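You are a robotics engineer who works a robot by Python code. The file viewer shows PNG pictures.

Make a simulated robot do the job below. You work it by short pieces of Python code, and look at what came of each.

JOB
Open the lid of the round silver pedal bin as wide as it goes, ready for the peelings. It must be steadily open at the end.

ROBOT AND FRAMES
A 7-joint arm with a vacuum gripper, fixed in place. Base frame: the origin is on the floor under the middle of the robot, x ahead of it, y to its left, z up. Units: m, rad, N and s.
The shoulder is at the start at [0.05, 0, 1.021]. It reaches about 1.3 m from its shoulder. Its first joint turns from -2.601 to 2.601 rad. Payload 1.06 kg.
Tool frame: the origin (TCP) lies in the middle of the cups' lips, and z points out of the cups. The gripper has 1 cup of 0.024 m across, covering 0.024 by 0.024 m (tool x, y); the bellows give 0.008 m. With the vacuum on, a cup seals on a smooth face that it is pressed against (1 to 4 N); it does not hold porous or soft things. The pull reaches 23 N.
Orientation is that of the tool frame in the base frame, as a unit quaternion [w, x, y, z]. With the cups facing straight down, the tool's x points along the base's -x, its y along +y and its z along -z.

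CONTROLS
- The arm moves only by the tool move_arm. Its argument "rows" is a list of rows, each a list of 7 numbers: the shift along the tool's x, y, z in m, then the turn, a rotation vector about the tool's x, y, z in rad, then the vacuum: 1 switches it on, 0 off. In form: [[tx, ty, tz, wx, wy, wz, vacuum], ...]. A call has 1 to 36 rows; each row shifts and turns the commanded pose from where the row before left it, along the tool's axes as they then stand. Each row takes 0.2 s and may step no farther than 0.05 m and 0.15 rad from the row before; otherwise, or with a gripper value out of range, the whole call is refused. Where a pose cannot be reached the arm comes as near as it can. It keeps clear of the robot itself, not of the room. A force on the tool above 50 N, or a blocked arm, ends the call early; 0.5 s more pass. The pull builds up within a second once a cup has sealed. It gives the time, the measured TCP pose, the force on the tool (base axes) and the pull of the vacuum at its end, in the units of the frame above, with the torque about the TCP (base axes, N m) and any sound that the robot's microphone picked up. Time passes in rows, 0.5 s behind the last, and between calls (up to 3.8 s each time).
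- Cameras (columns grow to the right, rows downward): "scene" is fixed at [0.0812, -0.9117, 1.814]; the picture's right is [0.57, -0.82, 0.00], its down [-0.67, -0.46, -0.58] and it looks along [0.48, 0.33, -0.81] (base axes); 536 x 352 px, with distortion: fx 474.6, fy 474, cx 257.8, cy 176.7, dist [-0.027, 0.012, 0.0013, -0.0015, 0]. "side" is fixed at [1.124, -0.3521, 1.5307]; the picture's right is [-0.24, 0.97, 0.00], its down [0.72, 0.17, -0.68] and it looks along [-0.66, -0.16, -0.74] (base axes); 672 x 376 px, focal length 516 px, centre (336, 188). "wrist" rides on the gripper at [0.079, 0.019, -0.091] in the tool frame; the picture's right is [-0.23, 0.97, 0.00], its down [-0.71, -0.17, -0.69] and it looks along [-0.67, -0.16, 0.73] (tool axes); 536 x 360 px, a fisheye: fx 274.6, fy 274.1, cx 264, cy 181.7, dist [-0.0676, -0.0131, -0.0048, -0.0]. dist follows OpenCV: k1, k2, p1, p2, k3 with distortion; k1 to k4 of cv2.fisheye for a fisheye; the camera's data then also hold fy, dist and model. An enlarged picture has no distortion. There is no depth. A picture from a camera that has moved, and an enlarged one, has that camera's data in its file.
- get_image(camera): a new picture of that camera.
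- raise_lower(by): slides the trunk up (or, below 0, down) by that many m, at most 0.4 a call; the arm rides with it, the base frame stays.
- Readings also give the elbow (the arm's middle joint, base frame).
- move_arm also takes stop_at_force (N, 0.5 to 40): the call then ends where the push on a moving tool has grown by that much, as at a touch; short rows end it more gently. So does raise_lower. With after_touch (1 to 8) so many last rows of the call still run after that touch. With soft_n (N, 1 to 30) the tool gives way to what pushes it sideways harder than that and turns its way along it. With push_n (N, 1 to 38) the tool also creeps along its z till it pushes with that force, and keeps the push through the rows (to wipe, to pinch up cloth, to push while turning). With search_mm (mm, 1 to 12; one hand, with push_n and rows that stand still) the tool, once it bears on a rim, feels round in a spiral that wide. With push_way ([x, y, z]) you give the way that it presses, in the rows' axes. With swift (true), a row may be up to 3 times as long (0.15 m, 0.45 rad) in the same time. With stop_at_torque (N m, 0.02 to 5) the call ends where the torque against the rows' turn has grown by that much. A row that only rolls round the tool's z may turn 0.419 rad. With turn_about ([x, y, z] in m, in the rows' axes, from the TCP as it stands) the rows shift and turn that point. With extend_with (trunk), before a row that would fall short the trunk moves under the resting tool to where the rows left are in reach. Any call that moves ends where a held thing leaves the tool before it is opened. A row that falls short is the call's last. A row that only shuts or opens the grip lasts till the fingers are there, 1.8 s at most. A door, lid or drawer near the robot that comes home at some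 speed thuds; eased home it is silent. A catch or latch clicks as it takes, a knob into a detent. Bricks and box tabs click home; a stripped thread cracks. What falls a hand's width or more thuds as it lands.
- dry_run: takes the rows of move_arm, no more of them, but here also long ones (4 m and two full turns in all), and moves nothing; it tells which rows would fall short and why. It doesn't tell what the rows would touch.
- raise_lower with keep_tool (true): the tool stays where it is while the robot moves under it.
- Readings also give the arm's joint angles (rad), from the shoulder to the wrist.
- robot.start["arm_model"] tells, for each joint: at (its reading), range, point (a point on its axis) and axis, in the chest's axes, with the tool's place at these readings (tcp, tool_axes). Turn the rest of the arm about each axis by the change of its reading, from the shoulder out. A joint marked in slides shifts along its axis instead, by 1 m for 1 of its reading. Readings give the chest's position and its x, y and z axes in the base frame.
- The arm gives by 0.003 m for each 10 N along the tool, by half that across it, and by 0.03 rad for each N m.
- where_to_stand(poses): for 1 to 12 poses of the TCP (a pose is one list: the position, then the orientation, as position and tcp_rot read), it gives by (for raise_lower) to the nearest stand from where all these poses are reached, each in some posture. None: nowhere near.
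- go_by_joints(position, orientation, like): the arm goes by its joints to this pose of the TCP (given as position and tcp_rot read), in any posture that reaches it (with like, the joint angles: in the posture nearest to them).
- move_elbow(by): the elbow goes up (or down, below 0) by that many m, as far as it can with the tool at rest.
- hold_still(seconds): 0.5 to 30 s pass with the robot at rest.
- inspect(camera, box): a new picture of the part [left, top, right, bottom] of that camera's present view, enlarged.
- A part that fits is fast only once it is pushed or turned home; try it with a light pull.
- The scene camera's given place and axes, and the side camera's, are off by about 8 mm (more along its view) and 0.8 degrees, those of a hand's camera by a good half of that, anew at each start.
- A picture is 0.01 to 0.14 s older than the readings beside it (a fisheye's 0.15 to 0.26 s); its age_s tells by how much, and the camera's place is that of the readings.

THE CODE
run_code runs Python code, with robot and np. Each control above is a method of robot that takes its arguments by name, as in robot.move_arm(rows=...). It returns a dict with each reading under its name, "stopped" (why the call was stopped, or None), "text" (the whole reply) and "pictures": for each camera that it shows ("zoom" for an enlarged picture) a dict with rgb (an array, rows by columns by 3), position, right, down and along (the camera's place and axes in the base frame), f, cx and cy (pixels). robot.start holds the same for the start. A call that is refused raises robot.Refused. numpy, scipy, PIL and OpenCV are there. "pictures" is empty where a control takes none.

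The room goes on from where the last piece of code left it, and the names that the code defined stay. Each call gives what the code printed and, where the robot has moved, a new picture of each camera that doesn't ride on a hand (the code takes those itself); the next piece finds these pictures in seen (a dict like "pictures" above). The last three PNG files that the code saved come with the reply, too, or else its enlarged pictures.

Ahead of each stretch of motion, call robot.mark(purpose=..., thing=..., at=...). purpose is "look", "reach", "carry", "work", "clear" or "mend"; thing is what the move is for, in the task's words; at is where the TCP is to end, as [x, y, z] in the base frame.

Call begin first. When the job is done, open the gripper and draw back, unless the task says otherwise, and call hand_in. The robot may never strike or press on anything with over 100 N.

Request:
begin()

```text
The code runs in /workdir/runs/start0.
time: 0.0
position: [0.6287, -0.1545, 1.0447]
tcp_rot: [0.0, 0.0, 1.0, 0.0]
force: [-0.2, -0.2, 0.2]
ft_torque: [0.02, -0.01, -0.02]
pull: 0.1
joint angles: [0.262, 1.918, 0.089, 0.068, 0.0, -1.918, -0.262]
elbow: [0.5403, -0.1295, 1.2054]
trunk travel left (down, up): [-0.516, 0.194]
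chest position: [0.0006, 0.0004, 1.0216]
chest axes: [[1.0, 0.0002, 0.0], [-0.0002, 1.0, 0.0], [0.0, 0.0, 1.0]]
at 0 s; pictures: scene, side
```

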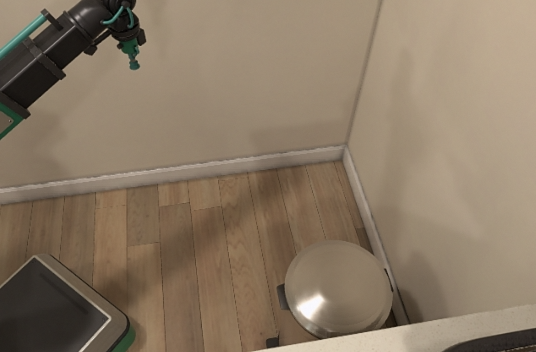

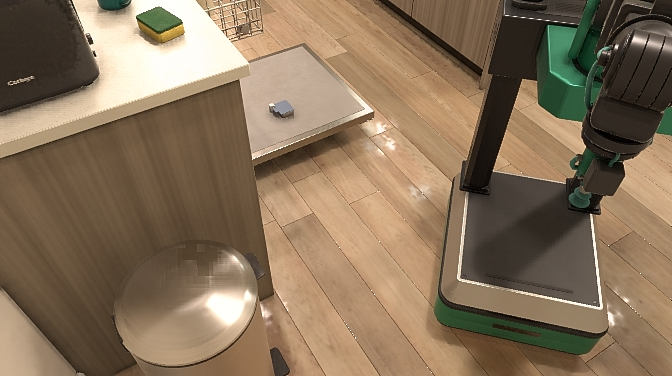

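```python
print(robot.start.keys())
print(robot.start['arm_model'])
for k,v in robot.start['pictures'].items():
    print(k,{a:b for a,b in v.items() if a!='rgb'})
from PIL import Image
def sv(p,name,s=1):
    im=Image.fromarray(p['rgb'])
    if s!=1: im=im.resize((im.width*s,im.height*s),Image.LANCZOS)
    im.save(name)
a=robot.inspect(camera='scene',box=[250,220,430,352]); sv(a['pictures']['zoom'],'a.png')
b=robot.inspect(camera='side',box=[90,220,320,376]); sv(b['pictures']['zoom'],'b.png')
w=robot.get_image(camera='wrist'); sv(w['pictures']['wrist'],'w.png',2)
print(a['text']);print(b['text']);print(w['text'])
```

```text
dict_keys(['stopped', 'text', 'time', 'position', 'tcp_rot', 'force', 'ft_torque', 'pull', 'joint angles', 'elbow', 'trunk travel left (down, up)', 'chest position', 'chest axes', 'pictures', 'arm_model'])
{'at': [0.2618, 1.91742, 0.08901, 0.06754, 0.0, -1.91742, -0.26197], 'range': [[-2.56563, 2.56563], [0.66323, 2.40855], [0.0, 0.31416], [0.0, 0.31416], [-2.86234, 2.86234], [-2.00713, 2.00713], [-3.00197, 3.00197]], 'point': [[0.05, 0.0, -0.1299], [0.05, 0.0, 0.0001], [0.4579, -0.1093, 0.1526], [0.5374, -0.1306, 0.1824], [0.5374, -0.1306, 0.1824], [0.6283, -0.155, 0.2163], [0.6283, -0.155, 0.1513]], 'axis': [[0.0, 0.0, -1.0], [-0.2589, -0.9659, 0.0], [0.9085, -0.2435, 0.3398], [0.9085, -0.2435, 0.3398], [0.9085, -0.2435, 0.3398], [-0.2589, -0.9659, 0.0], [0.0, 0.0, -1.0]], 'slides': [False, False, True, True, False, False, False], 'tcp': [0.6283, -0.155, 0.0233], 'tool_axes': [[-1.0, -0.0002, 0.0], [-0.0002, 1.0, 0.0], [0.0, 0.0, -1.0]]}
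scene {'position': array([ 0.0812, -0.9117,  1.814 ]), 'right': array([ 0.5709, -0.8211,  0.    ]), 'down': array([-0.6662, -0.4632, -0.5845]), 'along': array([ 0.4799,  0.3337, -0.8114]), 'f': 474.6, 'cx': 257.8, 'cy': 176.7, 'fy': 474.0, 'dist': array([-0.027 ,  0.012 ,  0.0013, -0.0015,  0.    ]), 'model': 'radial', 'age_s': 0.046}
wrist {'position': array([ 0.549 , -0.1363,  1.1365]), 'right': array([2.342e-01, 9.721e-01, 3.000e-04]), 'down': array([ 0.7083, -0.1709,  0.6849]), 'along': array([ 0.6658, -0.1603, -0.7287]), 'f': 274.6, 'cx': 264.0, 'cy': 181.7, 'fy': 274.1, 'dist': array([-0.0676, -0.0131, -0.0048, -0.    ]), 'model': 'fisheye', 'age_s': 0.248}
side {'position': array([ 1.124 , -0.3521,  1.5307]), 'right': array([-0.2364,  0.9717,  0.    ]), 'down': array([ 0.7152,  0.174 , -0.6769]), 'along': array([-0.6577, -0.16  , -0.7361]), 'f': 516.5, 'cx': 336.0, 'cy': 188.0, 'age_s': 0.036}
2.63 times; it has an f, cx and cy of its own
2.41 times; it has an f, cx and cy of its own
taken
at 0 s; pictures: a.png, b.png, w.png
```

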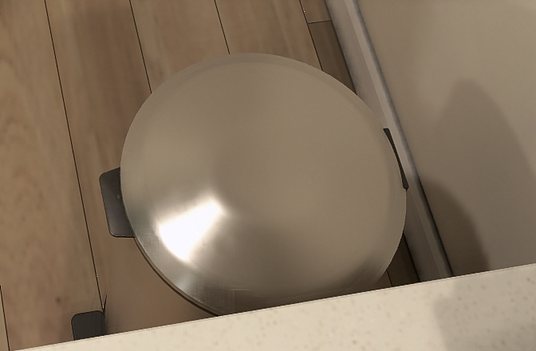

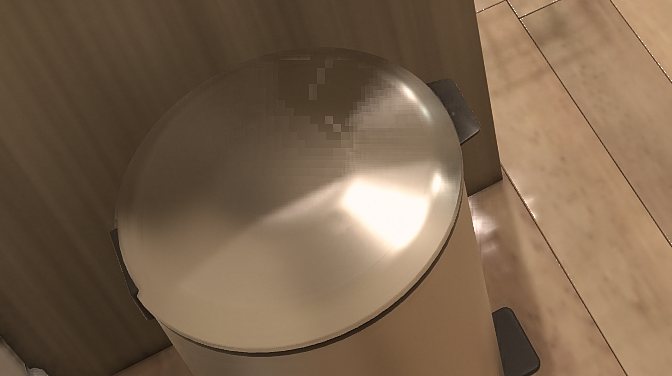

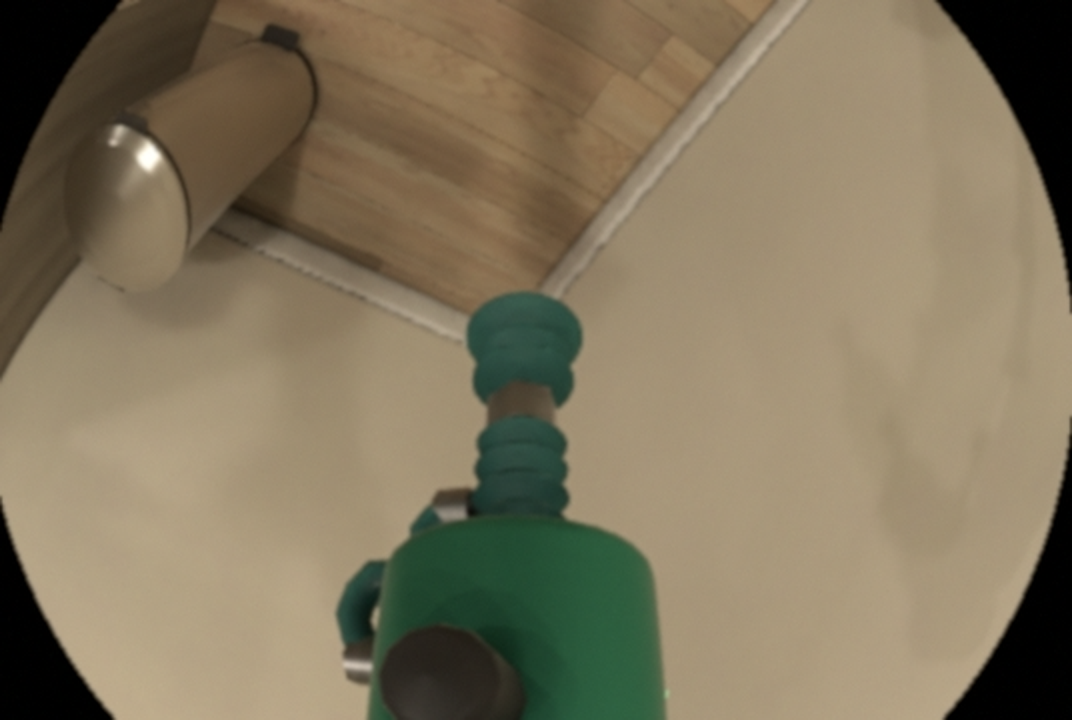

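```python
import cv2
za=a['pictures']['zoom']; zb=b['pictures']['zoom']; pw=w['pictures']['wrist']
for z in (za,zb): print({k:v for k,v in z.items() if k!='rgb'}, z['rgb'].shape)
sv(za,'a.png',2); sv(zb,'b.png',2)
c=robot.inspect(camera='wrist',box=[15,0,195,160]); zc=c['pictures']['zoom']; sv(zc,'c.png',2)
print({k:v for k,v in zc.items() if k!='rgb'}, zc['rgb'].shape)
```

```text
{'position': array([ 0.0812, -0.9117,  1.814 ]), 'right': array([ 0.5709, -0.8211,  0.    ]), 'down': array([-0.6662, -0.4632, -0.5845]), 'along': array([ 0.4799,  0.3337, -0.8114]), 'f': 1250.3, 'cx': 49.5, 'cy': -114.2, 'age_s': 0.046} (351, 536, 3)
{'position': array([ 1.124 , -0.3521,  1.5307]), 'right': array([-0.2364,  0.9717,  0.    ]), 'down': array([ 0.7152,  0.174 , -0.6769]), 'along': array([-0.6577, -0.16  , -0.7361]), 'f': 1245.0, 'cx': 651.7, 'cy': -77.1, 'age_s': 0.036} (376, 672, 3)
{'position': array([ 0.549 , -0.1363,  1.1365]), 'right': array([2.342e-01, 9.721e-01, 3.000e-04]), 'down': array([ 0.7083, -0.1709,  0.6849]), 'along': array([ 0.6658, -0.1603, -0.7287]), 'f': 259.8, 'cx': 556.9, 'cy': 556.9, 'age_s': 0.248} (536, 536, 3)
at 0 s; pictures: a.png, b.png, c.png
```

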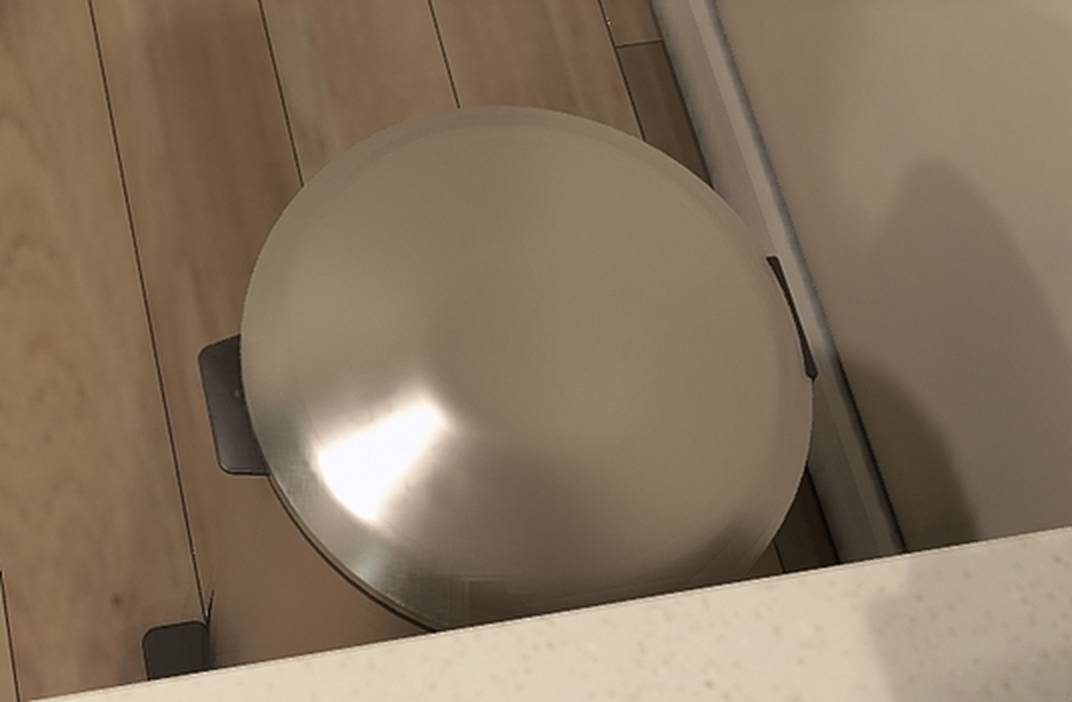

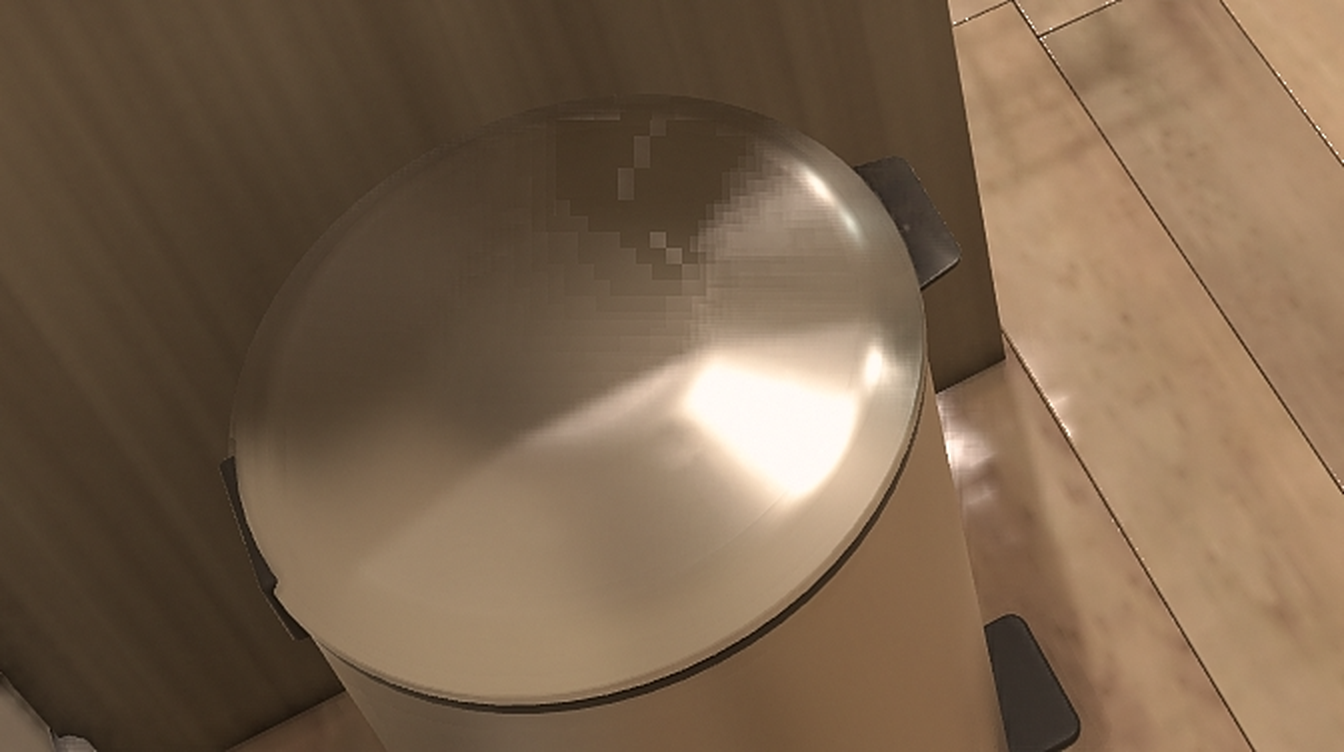

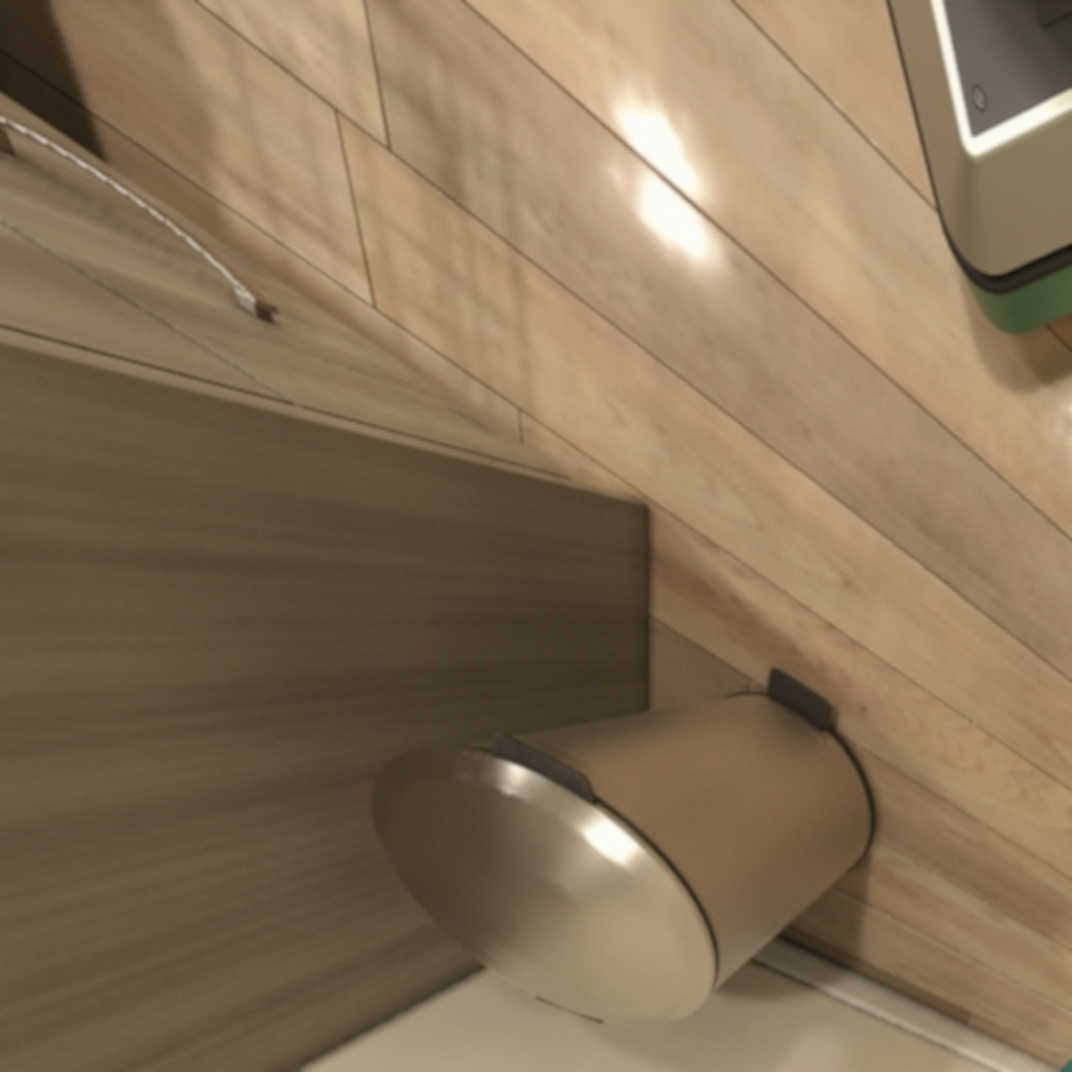

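```python
def ray(p,u,v,s=1):
    u=(u+0.5)/s-0.5; v=(v+0.5)/s-0.5
    if 'dist' in p:
        K=np.array([[p['f'],0,p['cx']],[0,p.get('fy',p['f']),p['cy']],[0,0,1]])
        pt=np.array([[[u,v]]],float)
        if p['model']=='fisheye': x,y=cv2.fisheye.undistortPoints(pt,K,np.array(p['dist']))[0,0]
        else: x,y=cv2.undistortPoints(pt,K,np.array(p['dist']))[0,0]
    else:
        x=(u-p['cx'])/p['f']; y=(v-p['cy'])/p['f']
    d=p['right']*x+p['down']*y+p['along']
    return np.array(p['position']),d/np.linalg.norm(d)
def proj(p,X,s=1):
    X=np.atleast_2d(X)-p['position']
    c=np.stack([X@p['right'],X@p['down'],X@p['along']],1)
    if 'dist' in p:
        K=np.array([[p['f'],0,p['cx']],[0,p.get('fy',p['f']),p['cy']],[0,0,1]])
        if p['model']=='fisheye': uv=cv2.fisheye.projectPoints(c[None],np.zeros(3),np.zeros(3),K,np.array(p['dist']))[0][0]
        else: uv=cv2.projectPoints(c,np.zeros(3),np.zeros(3),K,np.array(p['dist']))[0][:,0]
    else: uv=np.stack([c[:,0]/c[:,2]*p['f']+p['cx'],c[:,1]/c[:,2]*p['f']+p['cy']],1)
    return (uv+0.5)*s-0.5
def tri(rs):
    A=np.zeros((3,3));B=np.zeros(3)
    for o,d in rs:
        M=np.eye(3)-np.outer(d,d);A+=M;B+=M@o
    X=np.linalg.solve(A,B)
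    return X,[round(float(np.linalg.norm(np.cross(X-o,d))),4) for o,d in rs]
def onz(r,z):
    o,d=r; return o+d*(z-o[2])/d[2]
np.set_printoptions(precision=4,suppress=True)
print('tab far',tri([ray(za,198,350,2),ray(zb,964,260,2)]), tri([ray(za,198,350,2),ray(zb,964,260,2),ray(zc,590,778,2)]))
print('tab near',tri([ray(za,222,473,2),ray(zb,900,154,2)]),tri([ray(za,222,473,2),ray(zb,900,154,2),ray(zc,500,733,2)]))
print('hinge far',tri([ray(za,778,257,2),ray(zb,297,638,2)]))
print('hinge near',tri([ray(za,817,376,2),ray(zb,220,462,2)]))
print('pedal far',tri([ray(za,142,630,2),ray(zb,1084,730,2)]),tri([ray(za,142,630,2),ray(zb,1084,730,2),ray(zc,833,705,2)]))
# rim
rimA=[(241,340),(255,270),(302,187),(380,128),(460,107),(560,111),(645,142),(712,188),(765,252),(812,400),(803,480),(775,540),(270,470),(330,555),(400,608)]
rimB=[(232,440),(250,355),(320,240),(420,160),(530,108),(650,95),(760,115),(855,168),(920,285),(922,385),(880,505),(800,598),(700,660),(560,700),(440,696),(340,655)]
from scipy.optimize import least_squares
def res(x):
    r=[]
    for p,pts in((za,rimA),(zb,rimB)):
        for u,v in pts:
            X=onz(ray(p,u,v,2),x[2]); r.append(np.hypot(X[0]-x[0],X[1]-x[1])-x[3])
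    return r
s=least_squares(res,[0.5,-0.9,0.6,0.14]); print(s.x,np.array(s.fun))
sc=robot.start['pictures']['scene']; sd=robot.start['pictures']['side']
print('floor corner',onz(ray(sc,343,159),0), 'skirt',onz(ray(sc,0,204),0),onz(ray(za,835,560,2),0),onz(ray(za,655,20,2),0))
print('cab bottom',onz(ray(zb,1004,358,2),0),onz(ray(zb,230,750,2),0), tri([ray(zb,1004,358,2),ray(zc,648,505,2)]))
for z in (0.88,0.9,0.92):
    print(z,onz(ray(sd,248,63),z),onz(ray(sd,0,145),z),onz(ray(za,20,701,2),z),onz(ray(za,1071,526,2),z))
```

```text
tab far (array([ 0.5435, -0.6541,  0.5585]), [0.0002, 0.0002]) (array([ 0.54  , -0.6533,  0.5534]), [0.005, 0.0026, 0.0063])
tab near (array([ 0.4947, -0.702 ,  0.5597]), [0.0009, 0.0009]) (array([ 0.4915, -0.7011,  0.5543]), [0.0043, 0.0036, 0.0059])
hinge far (array([ 0.7764, -0.8779,  0.5359]), [0.0057, 0.0057])
hinge near (array([ 0.7175, -0.9309,  0.5602]), [0.0013, 0.0013])
pedal far (array([ 0.5391, -0.6314,  0.0417]), [0.0016, 0.0016]) (array([ 0.5364, -0.6278,  0.0276]), [0.0055, 0.0077, 0.0091])
[ 0.6381 -0.7989  0.5583  0.1516] [-0.0011 -0.0016 -0.0003  0.001  -0.0001 -0.0003 -0.0008 -0.0008 -0.002
 -0.0018 -0.0004  0.0002 -0.0015 -0.0008 -0.0005 -0.0005  0.      0.0012
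  0.0006  0.003   0.0007 -0.0002  0.0009 -0.0009 -0.0012  0.0014  0.0022
  0.0013  0.0009  0.0009  0.0002]
floor corner [ 1.477  -0.4444  0.    ] skirt [0.3605 0.7092 0.    ] [ 0.8791 -1.0096  0.    ] [ 1.2094 -0.6918  0.    ]
cab bottom [ 0.2806 -0.7741  0.    ] [ 0.6622 -1.1565 -0.    ] (array([ 0.2556, -0.7851, -0.0512]), [0.0039, 0.0039])
0.88 [ 0.2252 -0.7701  0.88  ] [ 0.5846 -1.1242  0.88  ] [ 0.2758 -0.7412  0.88  ] [ 0.5549 -1.0299  0.88  ]
0.9 [ 0.2528 -0.7573  0.9   ] [ 0.6012 -1.1005  0.9   ] [ 0.2716 -0.7449  0.9   ] [ 0.5447 -1.0273  0.9   ]
0.92 [ 0.2804 -0.7444  0.92  ] [ 0.6178 -1.0768  0.92  ] [ 0.2674 -0.7485  0.92  ] [ 0.5346 -1.0248  0.92  ]
at 0 s; pictures: none, as the robot has not moved
```

```python
from scipy.spatial.transform import Rotation as Rot
am=robot.start['arm_model']
def fk(q,chest=np.array([0.0006,0.0004,1.0216])):
    T=np.eye(4); pts=[]
    for i in range(7):
        d=q[i]-am['at'][i]; ax=np.array(am['axis'][i]); ax=ax/np.linalg.norm(ax); p=np.array(am['point'][i]); M=np.eye(4)
        if am['slides'][i]: M[:3,3]=ax*d
        else:
            R=Rot.from_rotvec(ax*d).as_matrix(); M[:3,:3]=R; M[:3,3]=p-R@p
        T=T@M; pts.append(T[:3,:3]@p+T[:3,3]+chest)
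    return T[:3,:3]@np.array(am['tcp'])+T[:3,3]+chest, T[:3,:3]@np.array(am['tool_axes']).T, pts
def ik(P,R,q0):
    def f(x):
        q=np.array([x[0],x[1],x[2]*0.55,x[2]*0.45,x[3],x[4],x[5]]); p,r,_=fk(q)
        return np.r_[p-P,0.3*Rot.from_matrix(r.T@R).as_rotvec()]
    s=least_squares(f,[q0[0],q0[1],q0[2]+q0[3],q0[4],q0[5],q0[6]]); x=s.x
    return np.array([x[0],x[1],x[2]*0.55,x[2]*0.45,x[3],x[4],x[5]]),np.linalg.norm(s.fun)
def quat(R):
    x,y,z,w=Rot.from_matrix(R).as_quat(); return [w,x,y,z]
def mat(q): return Rot.from_quat([q[1],q[2],q[3],q[0]]).as_matrix()
C=np.array([0.638,-0.799,0.558]); F=np.array([-0.700,0.714,0]); F/=np.linalg.norm(F); U=np.array([0,0,1.]); S=np.cross(F,U)
print(S)
for name,xa in (('below',-U),('side+',S),('side-',-S),('above',U)):
    R=np.stack([xa,np.cross(-F,xa),-F],1)
    q=np.array([1,0.9,0.15,0.15,0,0.6,0])
    print(name)
    for P in [C+F*0.25-U*0.02]+[C-F*0.155+0.31*(F*np.cos(t)+U*np.sin(t))-U*0.015 for t in np.radians([0,30,60,90,105])]:
        q,e=ik(P,R,q); print(P,q,round(e,4))
g1=robot.inspect(camera='scene',box=[80,0,180,80]); sv(g1['pictures']['zoom'],'a.png',1)
g2=robot.inspect(camera='side',box=[520,100,672,230]); sv(g2['pictures']['zoom'],'b.png',1)
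```

```text
[ 0.7141  0.7001 -0.    ]
below
[ 0.463  -0.6205  0.538 ] [ 1.0496  0.8557  0.1417  0.116  -0.3776  0.7514  0.2822] 0.0
[ 0.5295 -0.6883  0.543 ] [ 1.0128  0.9356  0.1797  0.147  -0.3567  0.6665  0.285 ] 0.0
[ 0.5586 -0.718   0.698 ] [ 0.9998  1.1322  0.1552  0.127  -0.4545  0.4812  0.4088] 0.0
[ 0.638  -0.799   0.8115] [ 0.971   1.3143  0.1917  0.1568 -0.6109  0.3099  0.5882] 0.0
[ 0.7465 -0.9097  0.853 ] [ 0.9426  1.3958  0.2691  0.2201 -0.7063  0.2283  0.6935] 0.0
[ 0.8027 -0.967   0.8424] [ 0.9312  1.3991  0.3131  0.2562 -0.6754  0.2186  0.6638] 0.0
side+
[ 0.463  -0.6205  0.538 ] [ 1.0496  0.8557  0.1417  0.116  -0.3776  0.7514  1.853 ] 0.0
[ 0.5295 -0.6883  0.543 ] [ 1.0128  0.9356  0.1797  0.147  -0.3567  0.6665  1.8558] 0.0
[ 0.5586 -0.718   0.698 ] [ 0.9998  1.1322  0.1552  0.127  -0.4545  0.4812  1.9796] 0.0
[ 0.638  -0.799   0.8115] [ 0.971   1.3143  0.1917  0.1568 -0.6109  0.3099  2.159 ] 0.0
[ 0.7465 -0.9097  0.853 ] [ 0.9426  1.3958  0.2691  0.2201 -0.7063  0.2283  2.2643] 0.0
[ 0.8027 -0.967   0.8424] [ 0.9312  1.3991  0.3131  0.2562 -0.6754  0.2186  2.2346] 0.0
side-
[ 0.463  -0.6205  0.538 ] [ 1.0496  0.8557  0.1417  0.116  -0.3776  0.7514 -1.2886] 0.0
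[ 0.5295 -0.6883  0.543 ] [ 1.0128  0.9356  0.1797  0.147  -0.3567  0.6665 -1.2858] 0.0
[ 0.5586 -0.718   0.698 ] [ 0.9998  1.1322  0.1552  0.127  -0.4545  0.4812 -1.162 ] 0.0
[ 0.638  -0.799   0.8115] [ 0.971   1.3143  0.1917  0.1568 -0.6109  0.3099 -0.9826] 0.0
[ 0.7465 -0.9097  0.853 ] [ 0.9426  1.3958  0.2691  0.2201 -0.7063  0.2283 -0.8773] 0.0
[ 0.8027 -0.967   0.8424] [ 0.9312  1.3991  0.3131  0.2562 -0.6754  0.2186 -0.907 ] 0.0
above
[ 0.463  -0.6205  0.538 ] [ 1.0496  0.8557  0.1417  0.116  -0.3776  0.7514  3.4238] 0.0
[ 0.5295 -0.6883  0.543 ] [ 1.0128  0.9356  0.1797  0.147  -0.3567  0.6665  3.4266] 0.0
[ 0.5586 -0.718   0.698 ] [ 0.9998  1.1322  0.1552  0.127  -0.4545  0.4812  3.5504] 0.0
[ 0.638  -0.799   0.8115] [ 0.971   1.3143  0.1917  0.1568 -0.6109  0.3099  3.7298] 0.0
[ 0.7465 -0.9097  0.853 ] [ 0.9426  1.3958  0.2691  0.2201 -0.7063  0.2283  3.8351] 0.0
[ 0.8027 -0.967   0.8424] [ 0.9312  1.3991  0.3131  0.2562 -0.6754  0.2186  3.8054] 0.0
at 0 s; pictures: a.png, b.png
```

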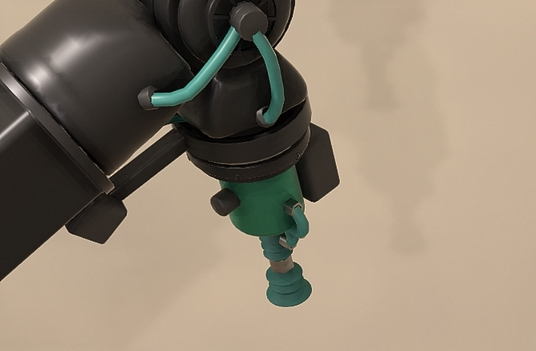

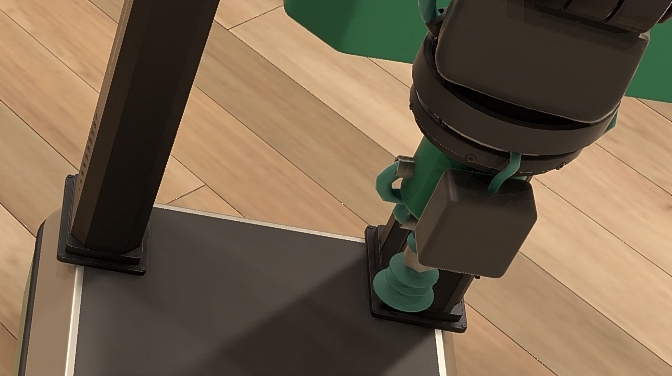

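```python
xa=-S; R0=np.stack([xa,np.cross(-F,xa),-F],1)
P0=C+F*0.225; P0[2]=0.532
q1,e=ik(P0,R0,np.array([1,0.9,0.15,0.15,-0.3,0.7,-1.3])); print(P0,q1,e)
q0=np.array(robot.start['joint angles'])
for t in np.linspace(0,1,11):
    p,r,pts=fk(q0+(q1-q0)*t); print(round(t,1),p,'front',round((p-C)@F,3),'side',round((p-C)@S,3), 'wrist',pts[5])
print(robot.where_to_stand(poses=[list(P0)+quat(R0)])['text'])
```

```text
[ 0.4805 -0.6383  0.532 ] [ 1.0388  0.8707  0.154   0.126  -0.3681  0.7345 -1.2919] 2.0008046555949232e-12
0.0 [ 0.6292 -0.1548  1.0454] front 0.466 side 0.445 wrist [ 0.6292 -0.1548  1.2384]
0.1 [ 0.6716 -0.2266  0.9872] front 0.385 side 0.425 wrist [ 0.6449 -0.2097  1.1775]
0.2 [ 0.6996 -0.3027  0.9299] front 0.311 side 0.391 wrist [ 0.6497 -0.2653  1.1125]
0.3 [ 0.7128 -0.3789  0.8739] front 0.248 side 0.347 wrist [ 0.6433 -0.3196  1.0439]
0.4 [ 0.7114 -0.4513  0.8195] front 0.197 side 0.296 wrist [ 0.6258 -0.3706  0.9725]
0.5 [ 0.6966 -0.5159  0.7667] front 0.161 side 0.24 wrist [ 0.5978 -0.416   0.899 ]
0.6 [ 0.6698 -0.5699  0.7157] front 0.141 side 0.183 wrist [ 0.5603 -0.4541  0.8244]
0.7 [ 0.6329 -0.6106  0.6664] front 0.138 side 0.128 wrist [ 0.5145 -0.4829  0.7495]
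0.8 [ 0.5878 -0.6363  0.6191] front 0.151 side 0.078 wrist [ 0.4621 -0.501   0.6751]
0.9 [ 0.5364 -0.6457  0.5741] front 0.181 side 0.035 wrist [ 0.405  -0.5071  0.6023]
1.0 [ 0.4805 -0.6383  0.532 ] front 0.225 side 0.0 wrist [ 0.3454 -0.5005  0.532 ]
by: 0.0
at 0 s; pictures: scene, side
```

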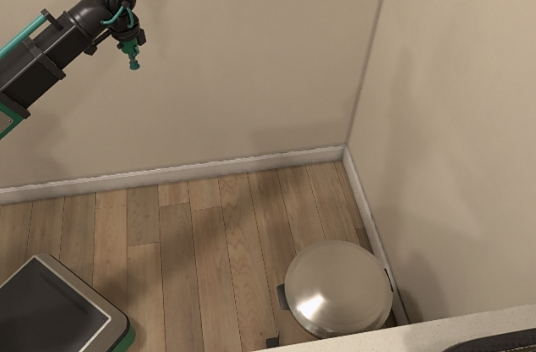

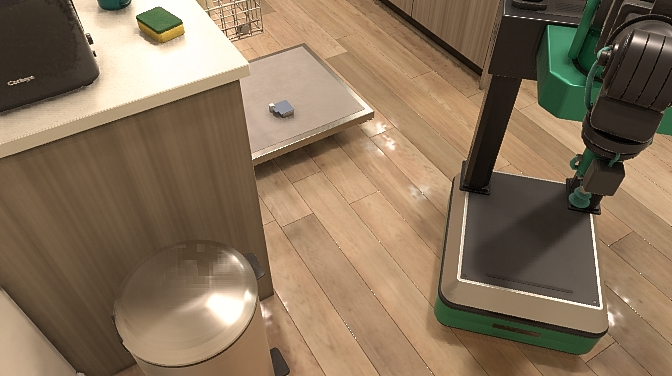

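```python
P0=C+F*0.28; P0[2]=0.532
q1,e=ik(P0,R0,q1); print(P0,q1,e)
mind=min(np.hypot(np.linalg.norm((fk(q0+(q1-q0)*t)[0]-C)[:2])-0.17,fk(q0+(q1-q0)*t)[0][2]-0.56) for t in np.linspace(0,1,51)); print('clearance',mind)
assert mind>0.05
robot.mark(purpose='reach',thing='tab of the pedal bin lid',at=[float(x) for x in P0])
r=robot.go_by_joints(position=[float(x) for x in P0],orientation=[float(x) for x in quat(R0)],like=[float(x) for x in q1])
print(r['text'])
w1=robot.get_image(camera='wrist')['pictures']['wrist']; sv(w1,'w.png',2)
print({k:v for k,v in w1.items() if k!='rgb'})
```

```text
[ 0.442  -0.5991  0.532 ] [ 1.0639  0.8231  0.1321  0.1081 -0.3848  0.7857 -1.2919] 1.816810650944861e-11
clearance 0.05426945621214238
time: 6.1
position: [0.4415, -0.5985, 0.5306]
tcp_rot: [-0.267, 0.268, -0.654, 0.655]
force: [0.3, -0.2, -0.1]
ft_torque: [0.01, 0.0, 0.02]
pull: 0.1
joint angles: [1.063, 0.822, 0.129, 0.112, -0.384, 0.785, -1.293]
elbow: [0.2738, -0.4015, 0.6006]
trunk travel left (down, up): [-0.516, 0.194]
chest position: [0.0006, 0.0003, 1.0216]
chest axes: [[1.0, 0.0, 0.0], [0.0, 1.0, 0.0001], [0.0, -0.0001, 1.0]]
{'position': array([ 0.3215, -0.5888,  0.5131]), 'right': array([ 0.1682,  0.1628, -0.9722]), 'down': array([0.0262, 0.9852, 0.1696]), 'along': array([ 0.9854, -0.054 ,  0.1615]), 'f': 274.6, 'cx': 264.0, 'cy': 181.7, 'fy': 274.1, 'dist': array([-0.0676, -0.0131, -0.0048, -0.    ]), 'model': 'fisheye', 'age_s': 0.257}
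at 6 s; pictures: scene, side, w.png
```

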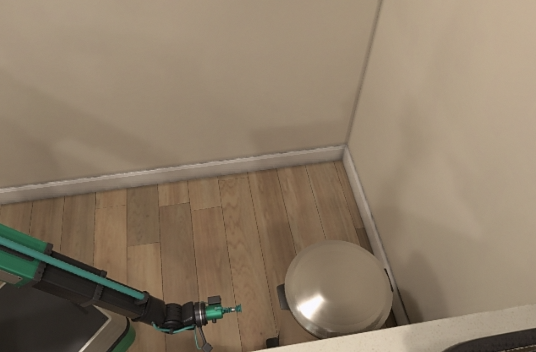

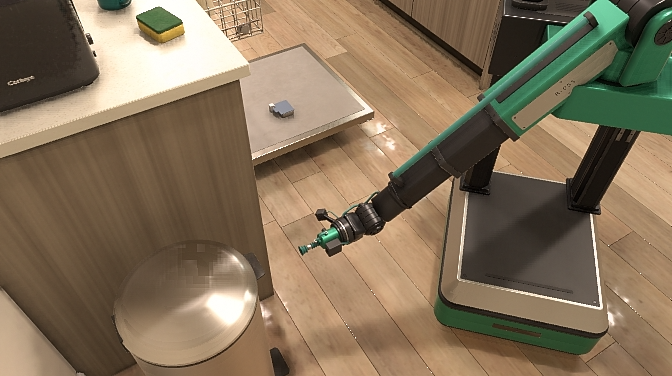

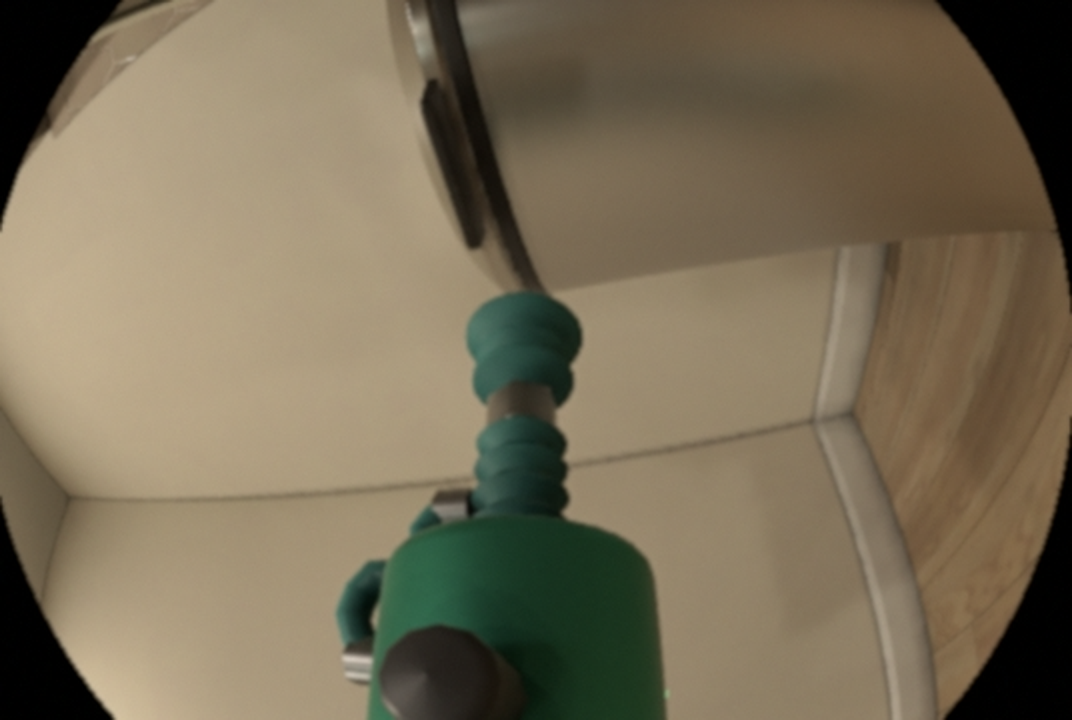

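```python
z1=robot.inspect(camera='wrist',box=[170,0,330,190])['pictures']['zoom']; sv(z1,'w.png',2)
z2=robot.inspect(camera='scene',box=[205,270,305,340])['pictures']['zoom']; sv(z2,'a.png',2)
z3=robot.inspect(camera='side',box=[220,215,350,305])['pictures']['zoom']; sv(z3,'b.png',2)
for z in (z1,z2,z3): print({k:v for k,v in z.items() if k!='rgb'}, z['rgb'].shape)
Pm=np.array(r['position']); Rm=mat(r['tcp_rot'])
for z in (z1,z2,z3): print(proj(z,[Pm,Pm+Rm[:,0]*0.012,Pm-Rm[:,0]*0.012,Pm+Rm[:,1]*0.012,Pm-Rm[:,1]*0.012],2))
```

```text
{'position': array([ 0.3215, -0.5888,  0.5131]), 'right': array([ 0.1682,  0.1628, -0.9722]), 'down': array([0.0262, 0.9852, 0.1696]), 'along': array([ 0.9854, -0.054 ,  0.1615]), 'f': 584.7, 'cx': 311.3, 'cy': 517.2, 'age_s': 0.257} (536, 536, 3)
{'position': array([ 0.0812, -0.9117,  1.814 ]), 'right': array([ 0.5709, -0.8211,  0.    ]), 'down': array([-0.6662, -0.4632, -0.5845]), 'along': array([ 0.4799,  0.3337, -0.8114]), 'f': 2363.7, 'cx': 281.4, 'cy': -465.5, 'age_s': 0.055} (351, 536, 3)
{'position': array([ 1.124 , -0.3521,  1.5307]), 'right': array([-0.2364,  0.9717,  0.    ]), 'down': array([ 0.7152,  0.174 , -0.6769]), 'along': array([-0.6577, -0.16  , -0.7361]), 'f': 2157.9, 'cx': 549.1, 'cy': -112.8, 'age_s': 0.046} (376, 672, 3)
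[[ 638.4038 1001.7751]
 [ 610.3464  911.948 ]
 [ 663.0045 1080.5352]
 [ 752.6216  981.1302]
 [ 527.7841 1021.7696]]
[[378.7841 378.0611]
 [385.0584 419.5216]
 [372.5755 337.0342]
 [380.1806 393.4995]
 [377.3669 362.3932]]
[[823.4852 289.3868]
 [803.5139 259.8323]
 [843.685  319.2793]
 [825.3909 314.0856]
 [821.5518 264.3287]]
at 6 s; pictures: w.png, a.png, b.png
```

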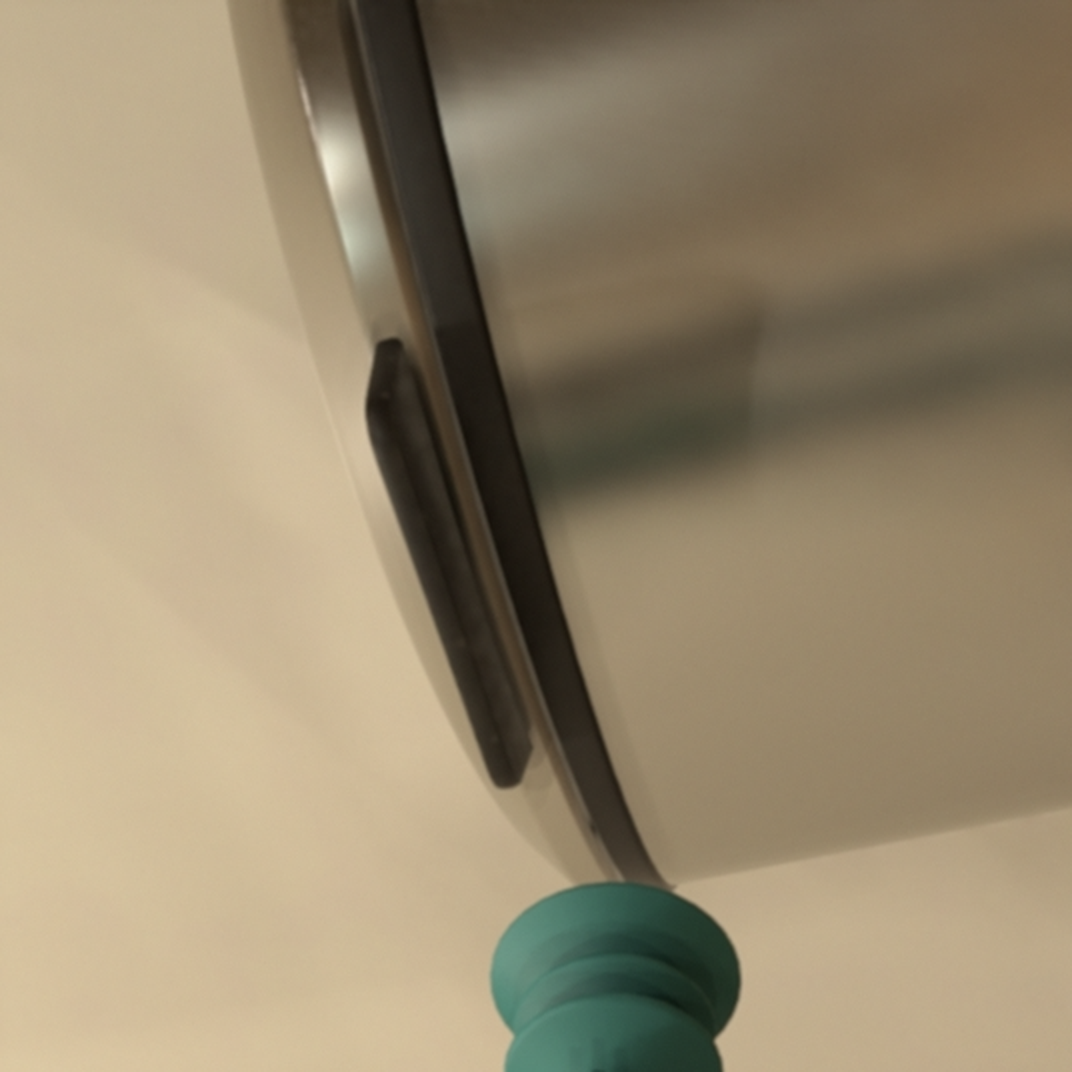

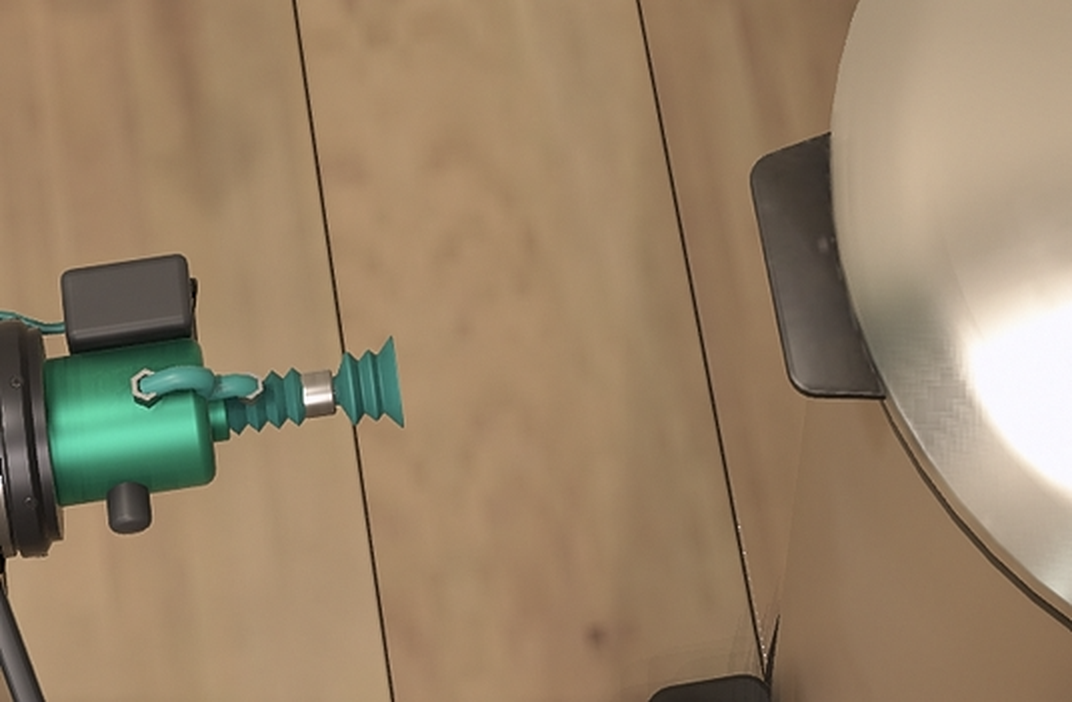

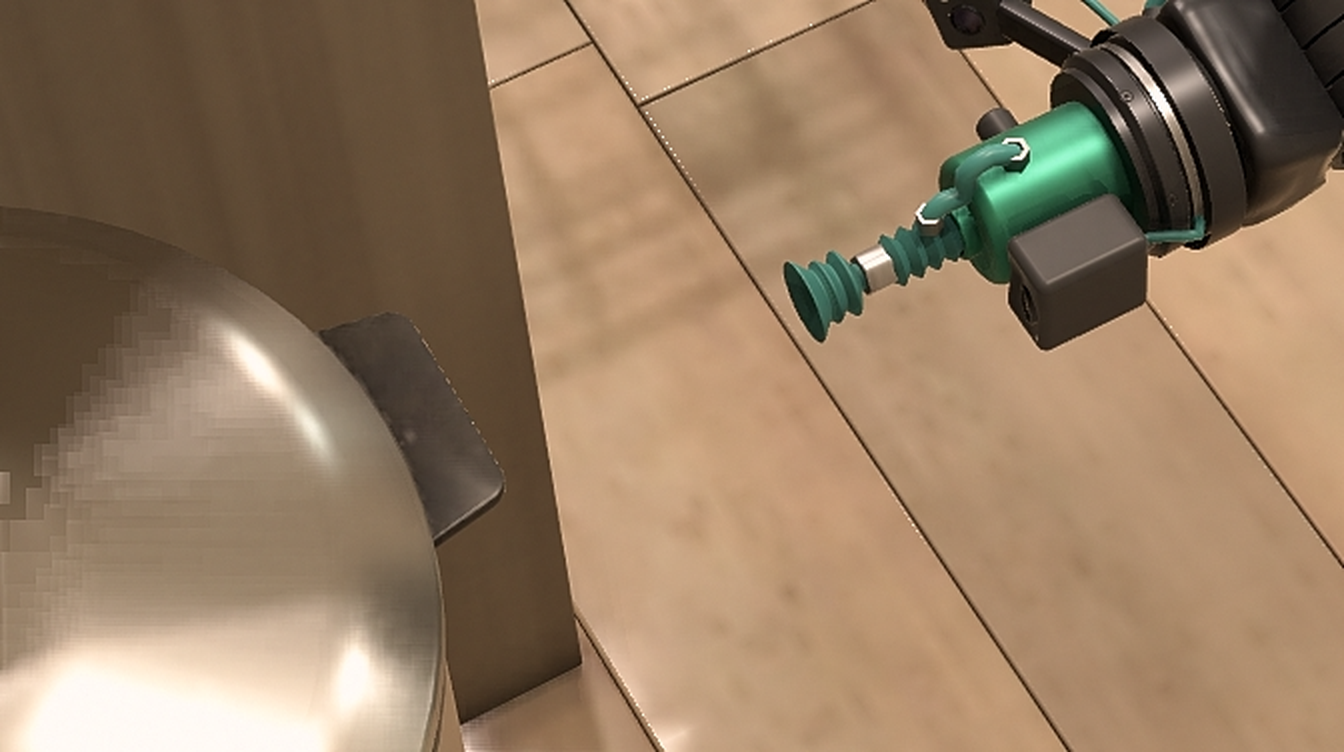

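```python
zg1=g1['pictures']['zoom']; zg2=g2['pictures']['zoom']
Ps=np.array(robot.start['position'])
def adj(p,x):
    B=np.stack([p['right'],p['down'],p['along']],1); B2=B@Rot.from_rotvec(x[3:]).as_matrix()
    q=dict(p); q['position']=p['position']+B@x[:3]; q['right'],q['down'],q['along']=B2.T; return q
def model(x):
    cx,cy,zr,rad,yaw,tl,tw,zt=x[18:26]
    f=np.array([np.cos(yaw),np.sin(yaw),0]); s_=np.cross(f,U); c=np.array([cx,cy,0])
    return c,f,s_,c+f*tl+s_*tw+U*zt,c+f*tl-s_*tw+U*zt
def res(x):
    A,B_,W=x[:6],x[6:12],x[12:18]
    c,f,s_,tp,tn=model(x); r_=[]
    def ob(p,k,X,uv,s,sig): r_.extend((proj(adj(p,k),X,s)[0]-uv)/sig)
    ob(z2,A,Pm,(397,382),2,2); ob(z3,B_,Pm,(804.5,301.5),2,2); ob(z1,W,Pm,(615,977),2,4)
    ob(zg1,A,Ps,(289,293),1,2); ob(zg2,B_,Ps,(403,291),1,2)
    ob(z2,A,tp,(747,162),2,3); ob(z2,A,tn,(795,395),2,3)
    ob(z3,B_,tp,(510,490),2,3); ob(z3,B_,tn,(406,308),2,3)
    ob(z1,W,tp,(497,792),2,6); ob(z1,W,tn,(364,405),2,8)
    ob(zc,W,tp,(590,780),2,5); ob(zc,W,tn,(498,735),2,5)
    for p,k,pts in((za,A,rimA),(zb,B_,rimB)):
        pp=adj(p,k)
        for u,v in pts:
            X=onz(ray(pp,u,v,2),x[20]); r_.append((np.hypot(X[0]-c[0],X[1]-c[1])-x[21])/0.002)
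    r_.extend(A/np.array([.005,.005,.008,.008,.008,.008])); r_.extend(B_/np.array([.005,.005,.008,.008,.008,.008])); r_.extend(W/np.array([.003,.003,.004,.005,.005,.005]))
    return np.array(r_)
x0=np.r_[np.zeros(18),0.638,-0.799,0.558,0.151,np.arctan2(F[1],F[0]),0.17,0.034,0.558]
s=least_squares(res,x0); X=s.x; print(X[:6],X[6:12],X[12:18],X[18:],sep='\n'); print(s.fun.round(1))
print('sd',np.sqrt(np.diag(np.linalg.inv(s.jac.T@s.jac)))[18:])
c,f,s_,tp,tn=model(X); print(f,(tp+tn)/2,'TCP front,side',(Pm-c)@f,(Pm-c)@s_)
A,B_,W=X[:6],X[6:12],X[12:18]
for nm,ua,ub in (('hinge far',(778,257),(297,638)),('hinge near',(817,376),(220,462))):
    p,e=tri([ray(adj(za,A),*ua,2),ray(adj(zb,B_),*ub,2)]); print(nm,(p-c)@f,(p-c)@s_,p[2],e)
    for z in (0.55,0.56):
        p=onz(ray(adj(za,A),*ua,2),z); p2=onz(ray(adj(zb,B_),*ub,2),z); print('  ',z,(p-c)@f,(p-c)@s_,(p2-c)@f,(p2-c)@s_)
# heights of the edges seen in the wrist picture, on a cylinder of the lid's radius
def oncyl(r_,rad):
    o,d=r_; oo=(o-c)[:2]; dd=d[:2]; a_=dd@dd; b_=oo@dd; t=(-b_-np.sqrt(b_*b_-a_*(oo@oo-rad*rad)))/a_; return o+d*t
for nm,uv in (('lid lower edge',(478,500)),('band lower edge',(531,500)),('tab root under',(455,500))):
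    p=oncyl(ray(adj(z1,W),*uv,2),X[21]); print(nm,(p-c)@f,(p-c)@s_,p[2])
```

```text
[-0.0026 -0.0003 -0.0043  0.0018 -0.0047 -0.0102]
[ 0.0002 -0.0061  0.001  -0.0018  0.0033 -0.0055]
[ 0.0028  0.0024  0.0022 -0.0009 -0.0027 -0.003 ]
[ 0.6368 -0.7925  0.5635  0.1511  2.3584  0.1701  0.0341  0.5632]
[ 0.3  0.   0.3  0.2 -0.  -0.1 -0.3 -0.  -0.1 -0.2  0.1 -0.1  0.  -0.
  1.1 -0.3 -1.   0.1  0.5 -0.4  0.2  0.8 -0.7  0.3 -0.6  0.1 -0.5 -0.7
 -0.   0.7  0.2  0.2 -0.1 -0.  -0.6 -0.5  0.2  0.5 -0.6 -0.1  0.  -0.6
 -0.5  0.  -0.2  1.2  0.2 -0.1  0.5 -0.4 -0.7  0.5  0.8  0.4  0.2  0.2
 -0.1 -0.5 -0.1 -0.5  0.2 -0.6 -1.3  0.  -1.2  0.1 -0.2  0.4 -0.7  0.9
  0.8  0.5 -0.2 -0.5 -0.6]
sd [0.0009 0.0009 0.0018 0.0005 0.0048 0.0007 0.0004 0.0008]
[-0.7086  0.7056  0.    ] [ 0.5162 -0.6725  0.5632] TCP front,side 0.2752548382385789 -0.00028412785542263557
hinge far -0.15264841300226575 0.04274531032466564 0.542800970498064 [0.0061, 0.0061]
   0.55 -0.15627467178644683 0.039011090676830354 -0.14591344254681074 0.04951285060547408
   0.56 -0.15257623364721853 0.034931357388289765 -0.14475253630621093 0.05563139968600672
hinge near -0.14895442896827588 -0.036137355113631156 0.5663571149558465 [0.0005, 0.0005]
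   0.55 -0.1544750692114847 -0.030298663985241107 -0.15141821564701596 -0.04796503343236229
   0.56 -0.1507908273001696 -0.03383164484772505 -0.1502013705206697 -0.040855925046523564
lid lower edge 0.15064049644258376 -0.01207912392071063 0.5544307610800151
band lower edge 0.15079588665888033 -0.00995313869702068 0.545260174117568
tab root under 0.15056377400045085 -0.013000552369078504 0.558418623740596
at 6 s; pictures: none, as the robot has not moved
```

```python
cmdP=P0.copy(); cmdR=R0.copy()
def rows_to(poses,vac=0):
    P,R=cmdP.copy(),cmdR.copy(); rows=[]
    for p,Rn in poses:
        rows.append([float(v) for v in np.r_[R.T@(p-P),Rot.from_matrix(R.T@Rn).as_rotvec()]]+[vac]); P,R=p,Rn
    return rows,P,R
def loc(P): P=np.array(P); return np.array([(P-c)@f,(P-c)@s_,P[2]])
def glob(a_,z,b_=0): return c+f*a_+s_*b_+U*z
def ease(n): t=np.arange(1,n+1)/n; return 3*t**2-2*t**3
sag=Pm-P0; print(loc(P0),loc(Pm))
T=glob(0.157,0.539)-sag
robot.mark(purpose='reach',thing='tab of the pedal bin lid',at=[float(v) for v in T])
rows,P,R=rows_to([(cmdP+(T-cmdP)*e,R0) for e in ease(9)])
r=robot.move_arm(rows=rows); cmdP,cmdR=P,R
print(r['text']); print(loc(r['position']))
z1=robot.inspect(camera='wrist',box=[170,60,330,230])['pictures']['zoom']; sv(z1,'w.png',2)
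z2=robot.inspect(camera='scene',box=[235,270,325,330])['pictures']['zoom']; sv(z2,'a.png',2)
z3=robot.inspect(camera='side',box=[210,225,320,295])['pictures']['zoom']; sv(z3,'b.png',1)
```

```text
[ 0.2745 -0.0003  0.532 ] [ 0.2753 -0.0003  0.5306]
time: 8.4
position: [0.5269, -0.6824, 0.5391]
tcp_rot: [-0.269, 0.268, -0.654, 0.654]
force: [0.1, 0.1, -0.4]
ft_torque: [0.0, 0.01, -0.03]
pull: 0.1
joint angles: [1.012, 0.929, 0.171, 0.152, -0.353, 0.674, -1.29]
elbow: [0.3476, -0.4768, 0.5975]
joints allow a turn about the tool's z of: [4.189, -1.571]
trunk travel left (down, up): [-0.516, 0.194]
chest position: [0.0006, 0.0004, 1.0216]
chest axes: [[1.0, 0.0, 0.0], [0.0, 1.0, 0.0], [0.0, 0.0, 1.0]]
[0.1555 0.0005 0.5391]
at 8 s; pictures: scene, side, w.png, a.png, b.png
```

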